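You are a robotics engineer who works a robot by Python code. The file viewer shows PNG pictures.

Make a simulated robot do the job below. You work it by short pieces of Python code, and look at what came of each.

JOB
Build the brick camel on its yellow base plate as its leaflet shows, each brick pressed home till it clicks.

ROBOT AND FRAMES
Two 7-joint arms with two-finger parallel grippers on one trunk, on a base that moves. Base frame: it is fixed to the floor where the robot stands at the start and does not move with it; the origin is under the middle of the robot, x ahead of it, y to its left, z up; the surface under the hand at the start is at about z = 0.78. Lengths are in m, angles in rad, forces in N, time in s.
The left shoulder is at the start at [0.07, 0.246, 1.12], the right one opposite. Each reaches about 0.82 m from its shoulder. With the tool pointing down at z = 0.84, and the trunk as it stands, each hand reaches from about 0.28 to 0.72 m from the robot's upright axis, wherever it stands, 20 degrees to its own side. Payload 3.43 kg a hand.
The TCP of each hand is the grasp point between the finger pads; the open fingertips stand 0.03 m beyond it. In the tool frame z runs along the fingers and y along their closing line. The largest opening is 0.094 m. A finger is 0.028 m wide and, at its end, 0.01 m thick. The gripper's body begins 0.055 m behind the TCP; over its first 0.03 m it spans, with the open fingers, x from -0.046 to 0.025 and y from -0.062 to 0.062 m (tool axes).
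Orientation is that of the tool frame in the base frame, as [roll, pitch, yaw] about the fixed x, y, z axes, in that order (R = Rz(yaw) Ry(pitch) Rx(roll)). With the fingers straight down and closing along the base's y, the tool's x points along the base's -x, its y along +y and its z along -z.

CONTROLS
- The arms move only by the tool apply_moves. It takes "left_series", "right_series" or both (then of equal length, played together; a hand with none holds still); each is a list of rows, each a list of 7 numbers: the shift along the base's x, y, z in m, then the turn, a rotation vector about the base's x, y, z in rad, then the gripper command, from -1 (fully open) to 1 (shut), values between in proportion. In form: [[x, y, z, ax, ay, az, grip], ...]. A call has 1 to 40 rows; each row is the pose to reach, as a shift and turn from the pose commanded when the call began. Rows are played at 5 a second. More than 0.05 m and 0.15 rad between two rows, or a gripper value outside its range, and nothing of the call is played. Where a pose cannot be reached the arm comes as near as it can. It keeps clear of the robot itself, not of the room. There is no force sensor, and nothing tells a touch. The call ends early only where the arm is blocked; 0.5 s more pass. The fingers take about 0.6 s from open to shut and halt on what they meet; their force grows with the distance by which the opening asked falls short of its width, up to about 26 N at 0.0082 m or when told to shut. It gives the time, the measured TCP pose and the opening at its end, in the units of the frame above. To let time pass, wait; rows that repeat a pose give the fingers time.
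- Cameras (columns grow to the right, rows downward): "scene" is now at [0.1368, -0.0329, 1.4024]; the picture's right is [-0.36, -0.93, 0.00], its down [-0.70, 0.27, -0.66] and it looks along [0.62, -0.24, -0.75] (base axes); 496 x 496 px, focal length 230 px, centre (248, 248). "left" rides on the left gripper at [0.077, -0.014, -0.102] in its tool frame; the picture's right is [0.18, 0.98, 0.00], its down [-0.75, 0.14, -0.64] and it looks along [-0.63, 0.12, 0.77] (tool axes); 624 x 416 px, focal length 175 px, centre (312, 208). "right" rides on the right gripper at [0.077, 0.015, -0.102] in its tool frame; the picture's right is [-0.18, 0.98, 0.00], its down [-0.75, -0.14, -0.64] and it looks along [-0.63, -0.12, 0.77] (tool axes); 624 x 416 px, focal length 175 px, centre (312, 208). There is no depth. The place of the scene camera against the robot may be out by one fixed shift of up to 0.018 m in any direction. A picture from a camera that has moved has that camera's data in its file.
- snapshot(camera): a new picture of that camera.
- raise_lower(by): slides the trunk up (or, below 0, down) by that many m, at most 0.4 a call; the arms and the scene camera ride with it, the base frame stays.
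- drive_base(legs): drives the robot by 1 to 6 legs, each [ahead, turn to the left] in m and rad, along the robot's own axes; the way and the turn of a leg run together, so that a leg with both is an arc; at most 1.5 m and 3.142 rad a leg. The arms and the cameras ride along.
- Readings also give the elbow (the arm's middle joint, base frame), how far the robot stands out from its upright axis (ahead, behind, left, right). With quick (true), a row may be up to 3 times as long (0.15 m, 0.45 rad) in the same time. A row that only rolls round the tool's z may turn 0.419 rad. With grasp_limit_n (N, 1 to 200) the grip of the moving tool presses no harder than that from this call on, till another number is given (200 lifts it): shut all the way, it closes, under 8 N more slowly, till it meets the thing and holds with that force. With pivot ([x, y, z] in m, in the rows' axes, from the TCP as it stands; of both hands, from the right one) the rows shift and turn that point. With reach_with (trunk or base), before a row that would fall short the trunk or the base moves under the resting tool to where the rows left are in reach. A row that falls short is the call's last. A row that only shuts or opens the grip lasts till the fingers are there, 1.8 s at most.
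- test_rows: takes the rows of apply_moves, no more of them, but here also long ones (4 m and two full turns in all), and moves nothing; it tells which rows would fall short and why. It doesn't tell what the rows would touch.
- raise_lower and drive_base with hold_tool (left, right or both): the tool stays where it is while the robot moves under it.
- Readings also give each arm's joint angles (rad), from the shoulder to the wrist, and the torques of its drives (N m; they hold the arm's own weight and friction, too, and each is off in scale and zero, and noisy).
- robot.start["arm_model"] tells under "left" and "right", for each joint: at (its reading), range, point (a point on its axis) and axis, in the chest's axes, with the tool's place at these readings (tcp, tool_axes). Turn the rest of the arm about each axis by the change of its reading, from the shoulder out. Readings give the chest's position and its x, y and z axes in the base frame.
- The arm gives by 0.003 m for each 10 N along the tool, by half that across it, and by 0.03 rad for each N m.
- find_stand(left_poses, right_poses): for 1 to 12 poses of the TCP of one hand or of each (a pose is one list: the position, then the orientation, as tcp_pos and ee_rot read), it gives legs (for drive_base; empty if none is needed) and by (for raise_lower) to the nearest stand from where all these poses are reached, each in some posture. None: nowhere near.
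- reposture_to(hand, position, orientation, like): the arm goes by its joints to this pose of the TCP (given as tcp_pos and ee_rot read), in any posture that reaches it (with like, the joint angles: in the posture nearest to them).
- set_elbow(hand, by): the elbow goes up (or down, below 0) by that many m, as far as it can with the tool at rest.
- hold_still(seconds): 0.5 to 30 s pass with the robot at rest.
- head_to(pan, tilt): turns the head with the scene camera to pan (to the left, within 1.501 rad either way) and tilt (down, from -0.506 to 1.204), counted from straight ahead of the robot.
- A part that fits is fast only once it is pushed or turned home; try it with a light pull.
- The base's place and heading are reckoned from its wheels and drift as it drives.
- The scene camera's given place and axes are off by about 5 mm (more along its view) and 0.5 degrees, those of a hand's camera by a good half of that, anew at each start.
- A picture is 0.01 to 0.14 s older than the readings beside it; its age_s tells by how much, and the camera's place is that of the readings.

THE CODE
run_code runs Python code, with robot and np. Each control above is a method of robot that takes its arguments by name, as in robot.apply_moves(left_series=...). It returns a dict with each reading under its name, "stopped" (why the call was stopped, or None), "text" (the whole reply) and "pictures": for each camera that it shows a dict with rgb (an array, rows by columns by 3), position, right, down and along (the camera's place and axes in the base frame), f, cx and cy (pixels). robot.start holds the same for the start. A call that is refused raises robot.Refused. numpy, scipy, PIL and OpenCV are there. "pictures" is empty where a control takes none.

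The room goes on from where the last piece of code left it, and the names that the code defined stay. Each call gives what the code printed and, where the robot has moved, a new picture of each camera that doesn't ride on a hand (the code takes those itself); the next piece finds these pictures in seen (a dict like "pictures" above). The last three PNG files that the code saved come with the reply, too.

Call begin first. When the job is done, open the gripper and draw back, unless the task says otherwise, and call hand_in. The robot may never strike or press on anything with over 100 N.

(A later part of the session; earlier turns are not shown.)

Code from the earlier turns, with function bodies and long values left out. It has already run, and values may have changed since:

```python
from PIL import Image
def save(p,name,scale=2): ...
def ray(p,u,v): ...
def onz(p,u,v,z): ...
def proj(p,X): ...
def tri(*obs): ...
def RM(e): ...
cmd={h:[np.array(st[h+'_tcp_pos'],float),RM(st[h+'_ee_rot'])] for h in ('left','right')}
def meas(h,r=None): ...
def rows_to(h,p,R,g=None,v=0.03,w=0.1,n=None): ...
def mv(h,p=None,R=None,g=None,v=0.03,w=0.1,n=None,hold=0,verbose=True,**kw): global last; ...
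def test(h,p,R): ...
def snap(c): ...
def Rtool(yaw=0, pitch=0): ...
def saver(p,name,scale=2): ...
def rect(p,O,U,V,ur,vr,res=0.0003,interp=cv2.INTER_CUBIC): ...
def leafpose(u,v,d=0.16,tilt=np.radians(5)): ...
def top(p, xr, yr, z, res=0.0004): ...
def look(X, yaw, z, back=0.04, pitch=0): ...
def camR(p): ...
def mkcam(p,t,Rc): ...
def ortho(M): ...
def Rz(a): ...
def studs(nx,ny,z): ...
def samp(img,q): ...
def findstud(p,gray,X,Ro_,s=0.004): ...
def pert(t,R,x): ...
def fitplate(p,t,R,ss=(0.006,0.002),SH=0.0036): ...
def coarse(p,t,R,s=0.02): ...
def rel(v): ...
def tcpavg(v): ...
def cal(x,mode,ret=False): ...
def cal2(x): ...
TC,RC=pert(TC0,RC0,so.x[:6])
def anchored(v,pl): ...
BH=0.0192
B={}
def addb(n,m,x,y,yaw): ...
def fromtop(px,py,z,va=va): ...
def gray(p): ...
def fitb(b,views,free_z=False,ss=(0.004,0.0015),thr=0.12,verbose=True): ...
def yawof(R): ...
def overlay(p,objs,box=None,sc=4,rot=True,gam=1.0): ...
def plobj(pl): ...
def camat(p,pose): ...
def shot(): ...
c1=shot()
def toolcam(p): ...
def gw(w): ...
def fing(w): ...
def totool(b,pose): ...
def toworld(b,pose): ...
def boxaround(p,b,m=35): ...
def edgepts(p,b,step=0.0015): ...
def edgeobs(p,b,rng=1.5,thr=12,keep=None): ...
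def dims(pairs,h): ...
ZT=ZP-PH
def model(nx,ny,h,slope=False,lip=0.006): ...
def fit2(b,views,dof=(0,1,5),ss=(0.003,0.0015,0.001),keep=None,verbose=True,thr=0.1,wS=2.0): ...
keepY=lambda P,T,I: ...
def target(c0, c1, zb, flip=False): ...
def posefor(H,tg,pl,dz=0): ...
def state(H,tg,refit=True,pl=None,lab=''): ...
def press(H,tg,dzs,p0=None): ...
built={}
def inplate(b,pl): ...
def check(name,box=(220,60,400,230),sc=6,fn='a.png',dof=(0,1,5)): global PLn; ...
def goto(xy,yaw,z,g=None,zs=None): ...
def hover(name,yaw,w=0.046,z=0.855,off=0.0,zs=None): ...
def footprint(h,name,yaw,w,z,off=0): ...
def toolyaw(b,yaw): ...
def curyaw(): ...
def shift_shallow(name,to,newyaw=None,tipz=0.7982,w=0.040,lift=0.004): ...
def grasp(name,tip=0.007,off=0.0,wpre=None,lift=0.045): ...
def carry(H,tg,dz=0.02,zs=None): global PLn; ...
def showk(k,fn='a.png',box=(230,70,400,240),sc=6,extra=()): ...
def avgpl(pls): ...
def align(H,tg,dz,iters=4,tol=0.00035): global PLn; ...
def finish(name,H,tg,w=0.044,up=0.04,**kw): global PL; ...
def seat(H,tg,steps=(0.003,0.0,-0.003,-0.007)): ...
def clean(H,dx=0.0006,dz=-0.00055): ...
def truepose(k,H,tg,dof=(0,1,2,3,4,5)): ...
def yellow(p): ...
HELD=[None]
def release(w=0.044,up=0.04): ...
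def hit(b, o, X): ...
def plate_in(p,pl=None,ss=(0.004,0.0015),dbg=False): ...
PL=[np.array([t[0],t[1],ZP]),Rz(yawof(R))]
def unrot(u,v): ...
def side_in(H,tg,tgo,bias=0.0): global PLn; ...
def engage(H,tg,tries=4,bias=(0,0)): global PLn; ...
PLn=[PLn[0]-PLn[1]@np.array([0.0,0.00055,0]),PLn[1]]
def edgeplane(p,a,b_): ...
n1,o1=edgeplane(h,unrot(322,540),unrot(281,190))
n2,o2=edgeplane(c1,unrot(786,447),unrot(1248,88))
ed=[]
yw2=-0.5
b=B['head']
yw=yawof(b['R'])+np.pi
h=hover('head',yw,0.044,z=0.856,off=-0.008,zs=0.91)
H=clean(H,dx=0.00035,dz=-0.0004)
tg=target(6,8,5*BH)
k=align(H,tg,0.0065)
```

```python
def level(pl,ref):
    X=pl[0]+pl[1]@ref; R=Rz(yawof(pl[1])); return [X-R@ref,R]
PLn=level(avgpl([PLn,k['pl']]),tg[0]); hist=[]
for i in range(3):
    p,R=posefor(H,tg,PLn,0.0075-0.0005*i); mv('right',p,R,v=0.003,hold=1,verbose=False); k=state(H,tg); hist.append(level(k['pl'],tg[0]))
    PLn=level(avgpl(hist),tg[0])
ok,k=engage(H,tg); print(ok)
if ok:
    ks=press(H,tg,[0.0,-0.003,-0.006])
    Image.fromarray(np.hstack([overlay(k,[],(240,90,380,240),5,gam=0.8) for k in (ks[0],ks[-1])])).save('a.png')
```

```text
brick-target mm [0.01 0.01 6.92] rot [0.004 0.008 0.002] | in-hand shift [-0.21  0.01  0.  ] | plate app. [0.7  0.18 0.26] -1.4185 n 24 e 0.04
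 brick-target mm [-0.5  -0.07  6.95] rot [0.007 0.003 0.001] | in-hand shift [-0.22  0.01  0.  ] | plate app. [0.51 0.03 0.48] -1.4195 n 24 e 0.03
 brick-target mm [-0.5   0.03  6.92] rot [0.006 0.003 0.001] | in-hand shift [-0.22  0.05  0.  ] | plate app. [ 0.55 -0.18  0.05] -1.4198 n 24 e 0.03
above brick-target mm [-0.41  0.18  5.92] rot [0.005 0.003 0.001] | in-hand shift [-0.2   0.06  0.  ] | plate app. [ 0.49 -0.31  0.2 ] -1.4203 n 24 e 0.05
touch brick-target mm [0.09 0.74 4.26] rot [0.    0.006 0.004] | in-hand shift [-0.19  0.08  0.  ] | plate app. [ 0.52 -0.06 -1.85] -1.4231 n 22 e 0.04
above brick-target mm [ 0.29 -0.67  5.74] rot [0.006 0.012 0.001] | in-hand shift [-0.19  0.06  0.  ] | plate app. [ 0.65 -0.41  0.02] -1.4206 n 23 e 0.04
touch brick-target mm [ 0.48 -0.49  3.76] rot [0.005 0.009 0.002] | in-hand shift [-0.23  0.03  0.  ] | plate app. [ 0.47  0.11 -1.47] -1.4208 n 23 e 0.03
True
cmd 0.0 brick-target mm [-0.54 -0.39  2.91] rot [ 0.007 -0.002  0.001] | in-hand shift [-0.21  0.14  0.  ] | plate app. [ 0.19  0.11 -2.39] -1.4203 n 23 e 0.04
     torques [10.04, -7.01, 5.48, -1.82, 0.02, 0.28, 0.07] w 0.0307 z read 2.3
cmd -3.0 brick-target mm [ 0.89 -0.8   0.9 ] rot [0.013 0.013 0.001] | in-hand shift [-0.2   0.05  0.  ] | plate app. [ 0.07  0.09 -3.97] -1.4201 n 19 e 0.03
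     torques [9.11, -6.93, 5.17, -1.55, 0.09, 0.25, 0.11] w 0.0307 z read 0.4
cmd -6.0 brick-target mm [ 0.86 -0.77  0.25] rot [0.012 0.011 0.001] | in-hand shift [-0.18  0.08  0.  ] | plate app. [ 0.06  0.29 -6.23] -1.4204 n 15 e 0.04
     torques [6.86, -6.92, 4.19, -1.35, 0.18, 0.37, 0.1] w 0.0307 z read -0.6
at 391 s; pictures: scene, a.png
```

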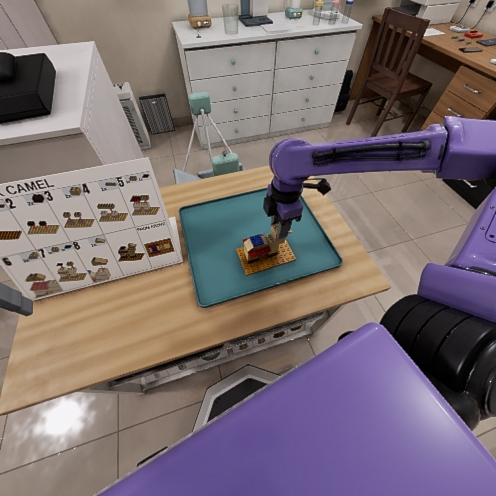

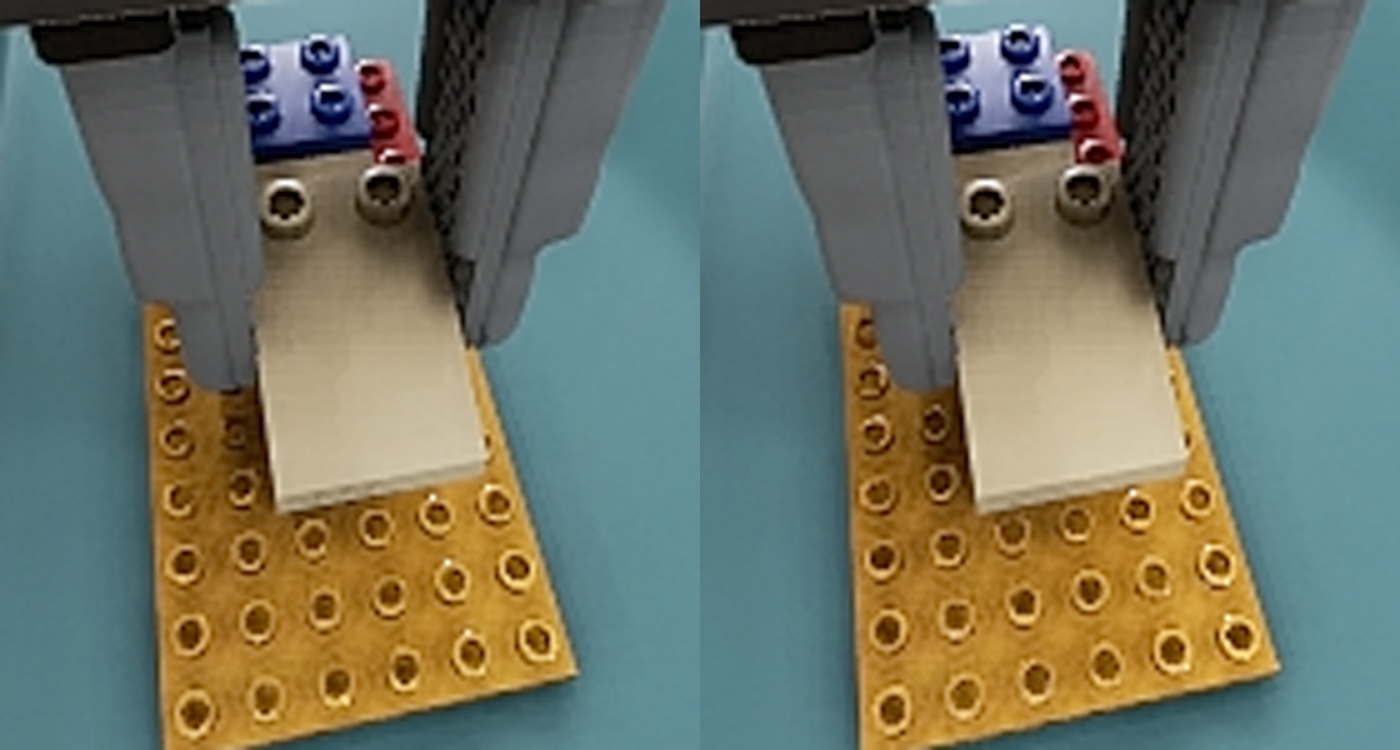

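```python
ks=press(H,tg,[-0.008])
k=finish('head',H,tg,box=(210,40,400,250),sc=5,dof=(0,1,2,5),fn='a.png'); plate_in(k,PLn,dbg=True)
mv('right',cmd['right'][0]+[0,0,0.03],g=-1.0)
mv('right',[0.60,-0.125,1.0],Rtool(0.15),w=0.13)
# side view from the robot's side: camera low, fingers above the camel
def campose(camxyz,yaw,pitch):
    R=Rtool(yaw,pitch); return np.array(camxyz)-R@TC,R
for cp,pt in (([0.47,-0.145,0.93],0.9),([0.46,-0.145,0.90],1.15)):
    p,R=campose(cp,0.15,pt); print(p,p+R[:,2]*0.03,p-R[:,2]*0.19); test('right',p,R)
```

```text
cmd -8.0 brick-target mm [ 0.91 -0.84  0.2 ] rot [0.013 0.011 0.001] | in-hand shift [-0.17  0.1   0.  ] | plate app. [ 0.06  0.29 -8.2 ] -1.4203 n 15 e 0.05
     torques [5.01, -6.76, 3.31, -0.54, 0.36, 0.49, 0.03] w 0.0307 z read -0.7
right pos [ 0.6098 -0.1571  0.9621] err mm [ 1.0502 -1.2205  0.9511] rot err [ 0.0043 -0.002   0.0032] w 0.0446 t 395.5
plate [0.51 0.17 0.6 ] -1.4211 29 0.08 | head off mm [-0.44  0.02 -0.59] [ 0.    -0.     0.001]
    None 20 [ 0. -0.] [0.08 0.08]
    blue 4 [-0.01  0.02] [0.15 0.08]
    red 3 [0.23 0.11] [0.28 0.22]
    head 2 [-0.01 -0.03] [0.06 0.02]
right pos [ 0.6093 -0.1567  0.9902] err mm [ 0.5502 -0.8205 -0.9489] rot err [ 0.0024 -0.0023  0.0033] w 0.094 t 396.6
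right pos [ 0.6002 -0.1251  0.9993] err mm [ 0.2 -0.1 -0.7] rot err [ 0.001  -0.0029  0.0016] w 0.094 t 399.8
[ 0.5964 -0.142   0.9267] [ 0.6196 -0.1385  0.9081] [ 0.4492 -0.1642  1.0448]
right hand would fall short: row 4, 5, 6 (row 4: joint 4 at its end (1 is at the shoulder); short by 0.004 m and 0.052 rad; the last pose is in reach with the trunk moved by 0.1 m; with reach_with the robot looks for a place from which the rows are in reach)
[ 0.5833 -0.1424  0.9278] [ 0.6104 -0.1383  0.9156] [ 0.4118 -0.1683  1.0055]
right hand would fall short: row 4, 5, 6, 7, 8 (row 4: joint 4 at its end (1 is at the shoulder); short by 0.003 m and 0.052 rad; the last pose is in reach with the trunk moved by 0.1 m; with reach_with the robot looks for a place from which the rows are in reach)
at 400 s; pictures: scene, a.png
```

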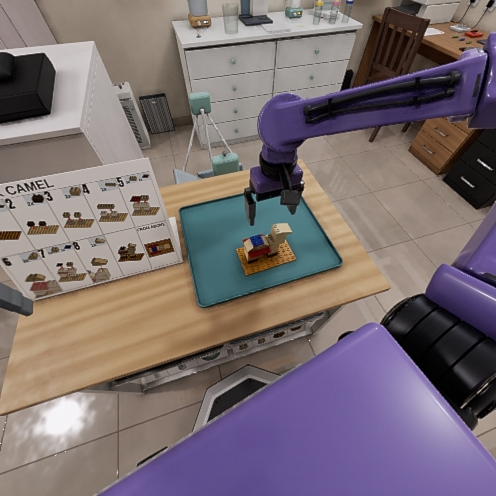

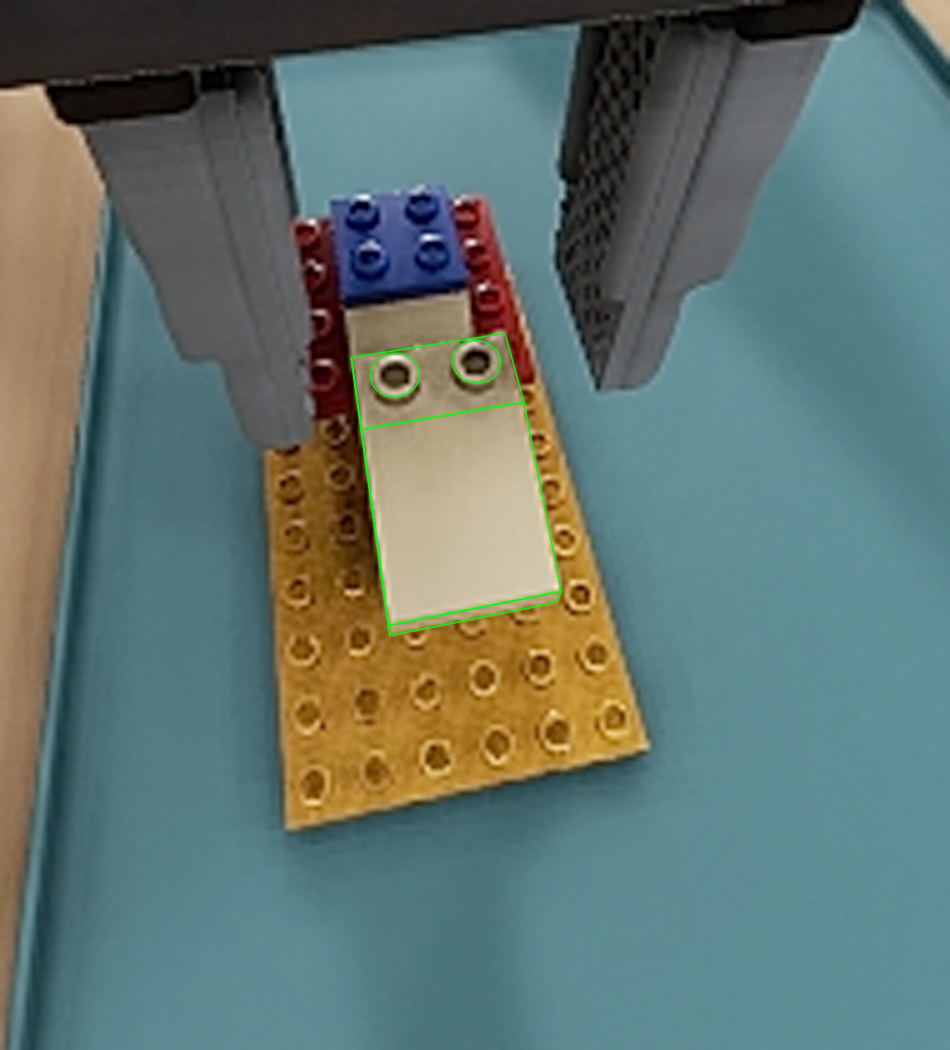

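```python
def allobjs(pl): return [plobj(pl)]+[inplate(b,pl) for b in built.values()]
def side(k,pl,sg,res=0.00014):
    t,R=pl; O=t+R[:,1]*0.016*sg
    return rect(k,O,R[:,0]*(-sg),R[:,2],(-0.09,0.09),(-0.02,0.135),res)
mv('right',[0.74,-0.11,1.0],Rtool(1.72),v=0.04,w=0.14)
mv('right',[0.75,-0.11,0.97],Rtool(3.0),v=0.04,w=0.14)
p,R=campose([0.82,-0.095,0.90],3.29,0.55); print(p,p+R[:,2]*0.03); r=test('right',p,R)
if 'every row' in r['text']:
    mv('right',p,R,v=0.02,hold=2)
    e1=shot(); t,R,n,e=plate_in(e1,PL,dbg=True); print(t,n,e)
    saver(e1,'a.png'); Image.fromarray(side(e1,(t,R),1)).save('b.png')
```

```text
right pos [ 0.7404 -0.1101  1.0004] err mm [ 0.4 -0.1  0.4] rot err [-0.0052  0.0008 -0.0014] w 0.094 t 402.8
right pos [ 0.7508 -0.111   0.9711] err mm [ 0.8 -1.   1.1] rot err [ 0.0027  0.0006 -0.0014] w 0.094 t 405.4
[ 0.7023 -0.0965  0.8539] [ 0.6867 -0.0989  0.8283]
every row is in reach
right pos [ 0.7038 -0.0985  0.8538] err mm [ 1.5457 -1.9552 -0.1108] rot err [-0.0002 -0.0021  0.0009] w 0.094 t 407.6
    None 11 [-0.01 -0.  ] [0.1  0.04]
[ 0.6049 -0.1243  0.7913] 11 0.04219079153853045
at 408 s; pictures: scene, a.png, b.png
```

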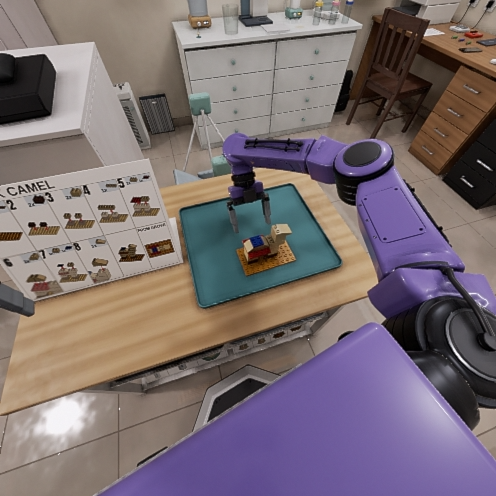

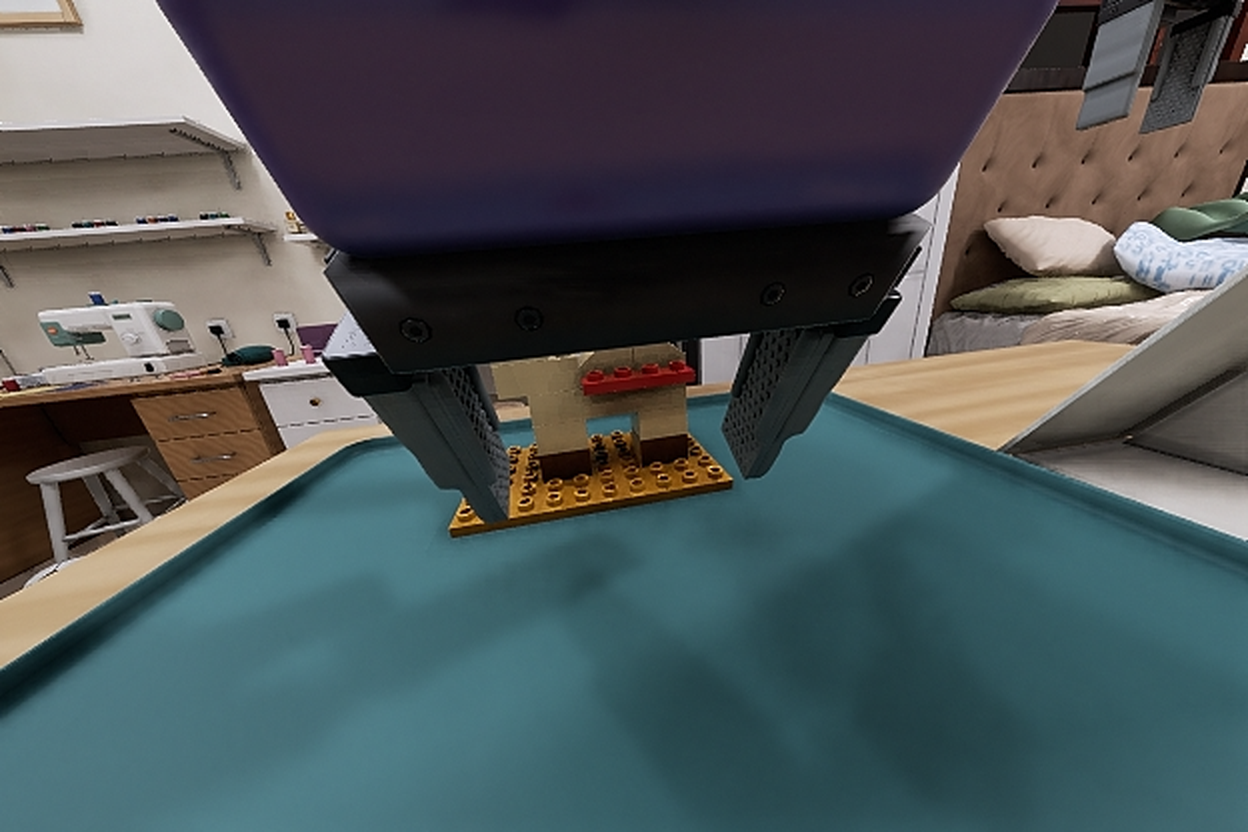

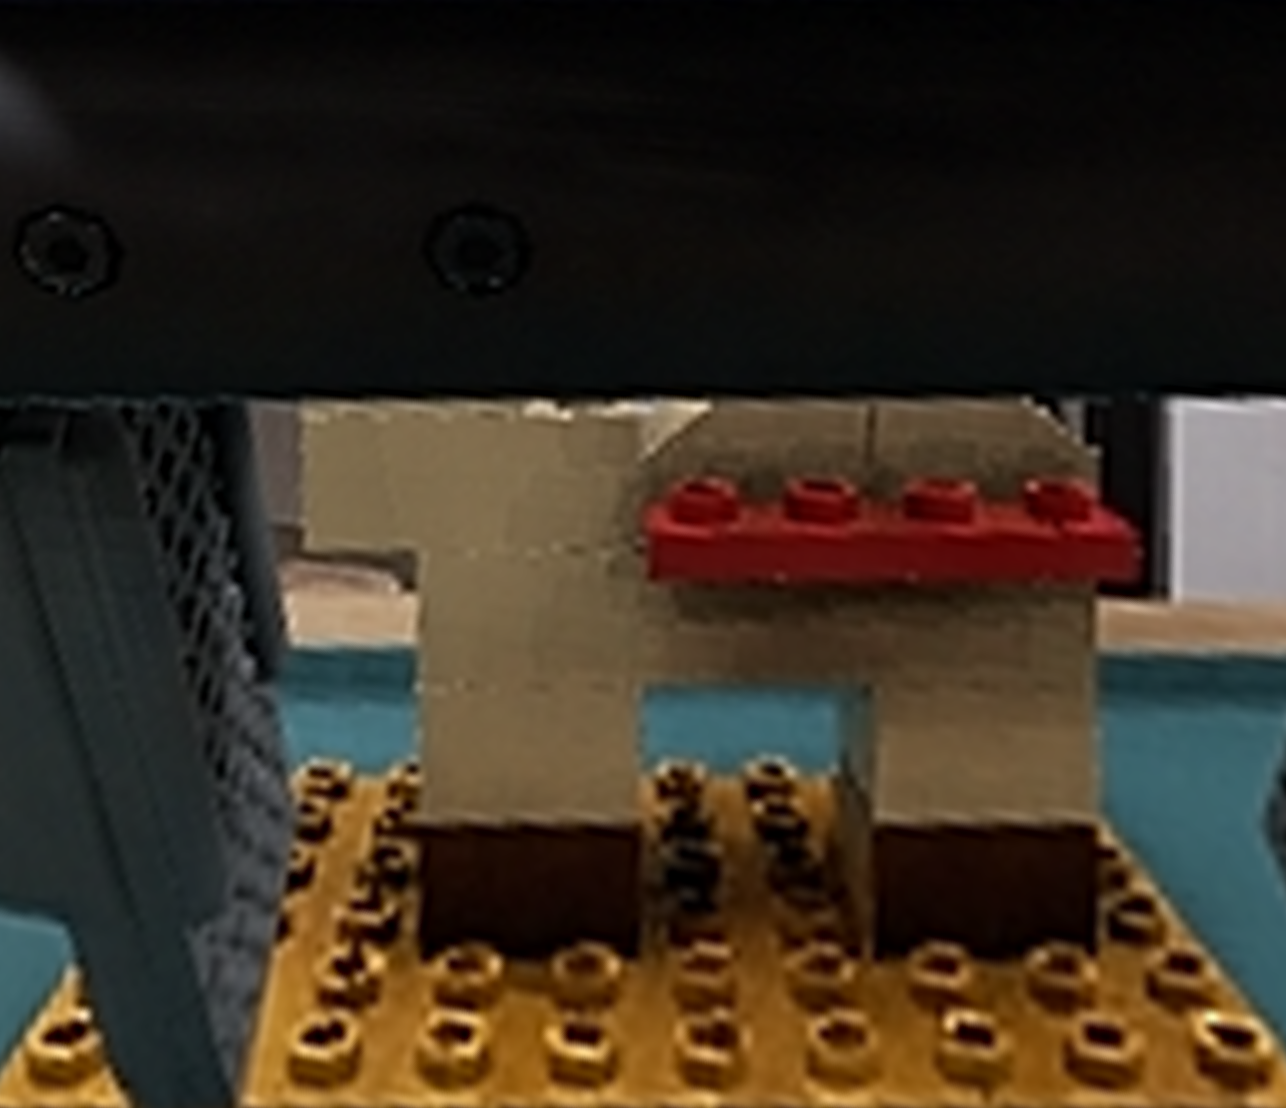

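```python
p,R=campose([0.81,-0.097,0.96],3.29,0.62); r=test('right',p,R)
if 'every row' in r['text']:
    mv('right',p,R,v=0.02,hold=2)
    e2=shot(); t,R,n,e=plate_in(e2,PL,dbg=True); print(t,n,e)
    Image.fromarray(side(e2,(t,R),1)).save('a.png')
mv('right',[0.75,-0.11,1.0],Rtool(3.0),v=0.03,w=0.14)
mv('right',[0.70,-0.25,1.02],Rtool(1.5),v=0.04,w=0.14)
mv('right',[0.58,-0.36,1.03],Rtool(0.3),v=0.04,w=0.14)
cmd['left']=list(meas('left',robot.hold_still(seconds=0.5)))
Rl=Rtool(-0.25,1.1); pL=np.array([0.42,-0.08,0.90])-Rl@np.array([0.077,-0.014,-0.102]); print(pL,pL+0.03*Rl[:,2])
test('left',pL+[0,0.05,0.08],Rl); test('left',pL,Rl)
```

```text
every row is in reach
right pos [ 0.6892 -0.0996  0.922 ] err mm [-0.1487 -0.6208 -0.1846] rot err [ 0.0027 -0.0036  0.0011] w 0.094 t 409.0
    None 14 [-0.01 -0.01] [0.1 0.1]
    2x3 2 [ 0.18 -0.13] [0.2  0.14]
    blue 4 [0.02 0.12] [0.09 0.14]
    red 4 [-0.02 -0.06] [0.06 0.1 ]
    head 1 [-0.37  0.08] [0. 0.]
[ 0.605  -0.1249  0.792 ] 25 0.056924202691291725
right pos [ 0.7505 -0.1095  0.9995] err mm [ 0.5  0.5 -0.5] rot err [-0.0007 -0.0009  0.0036] w 0.094 t 410.6
right pos [ 0.7014 -0.2494  1.0196] err mm [ 1.4  0.6 -0.4] rot err [ 0.0025 -0.0068 -0.0014] w 0.094 t 413.4
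right pos [ 0.5802 -0.3613  1.0292] err mm [ 0.2 -1.3 -0.8] rot err [-0.004   0.0009 -0.0044] w 0.094 t 415.8
[ 0.5454 -0.0976  0.9224] [ 0.5713 -0.1042  0.9087]
left hand would fall short: row 1, 2, 3, 4, 5, 6, 7, 8, 9, 10 (row 1: the arm would meet the robot's body; short by 0.037 m and 0.105 rad; another posture of the arm reaches the last pose; with reach_with the robot looks for a place from which the rows are in reach)
left hand would fall short: row 1, 2, 3, 4, 5, 6, 7, 8, 9, 10, 11 (row 1: the arm would meet the robot's body; short by 0.037 m and 0.087 rad; another posture of the arm reaches the last pose; with reach_with the robot looks for a place from which the rows are in reach)
at 416 s; pictures: scene, a.png
```

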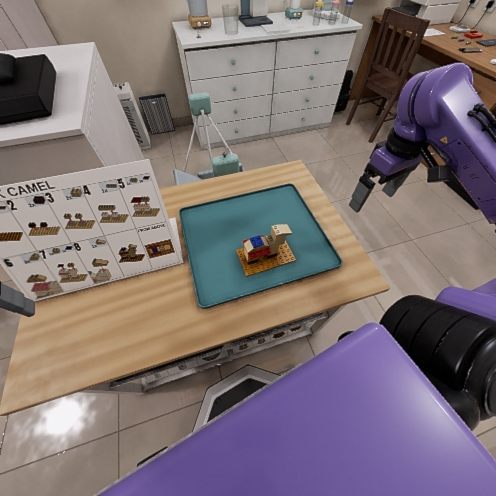

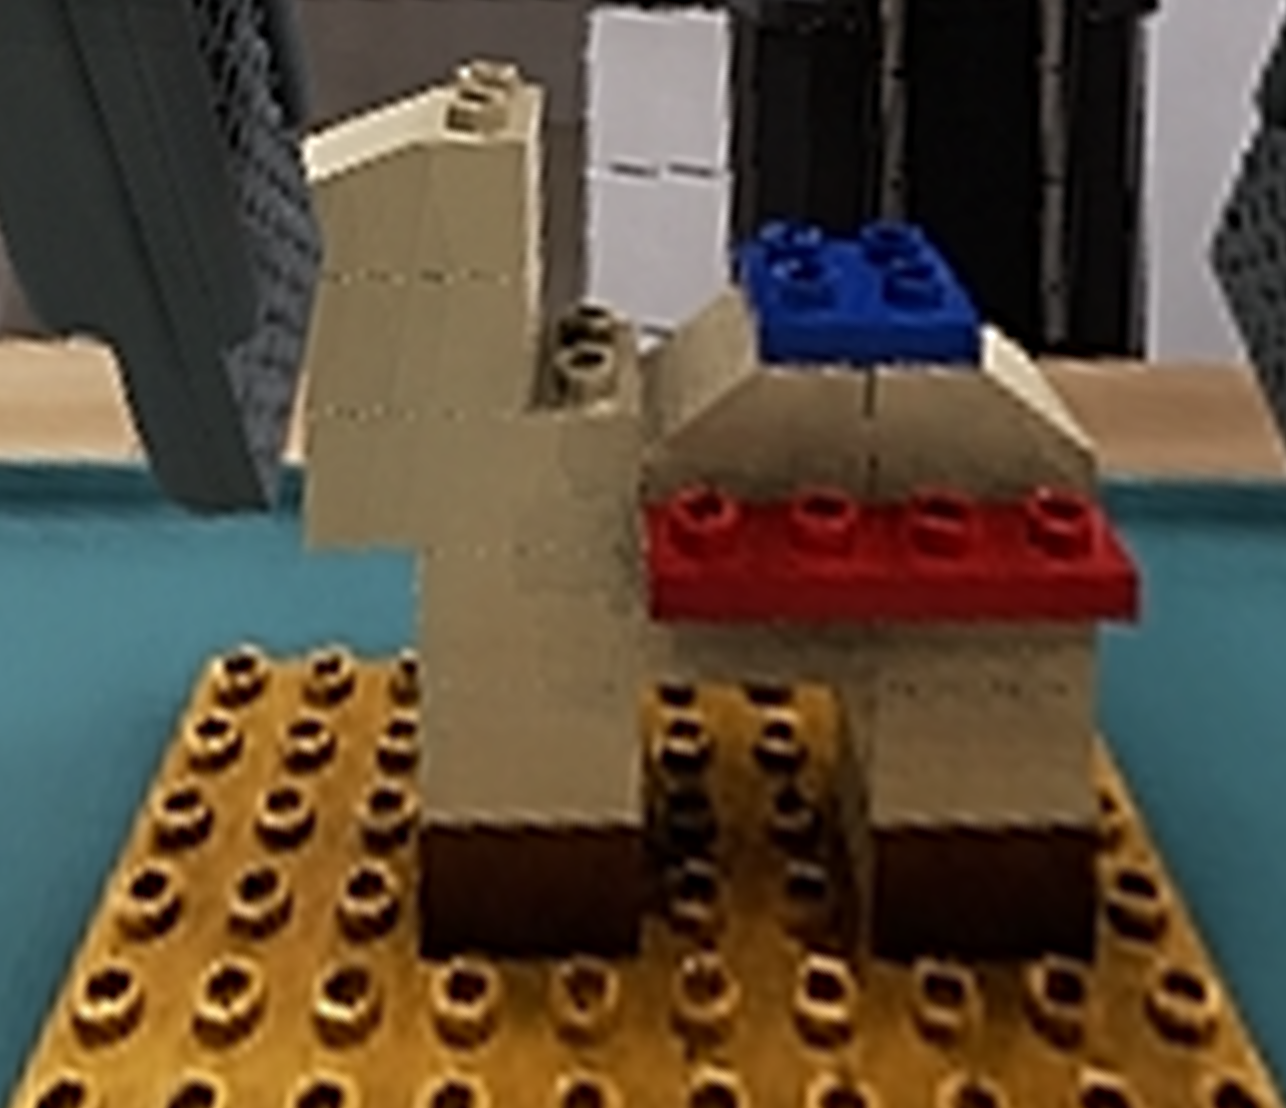

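Request:
hand_in()

```text
Handed in.
```

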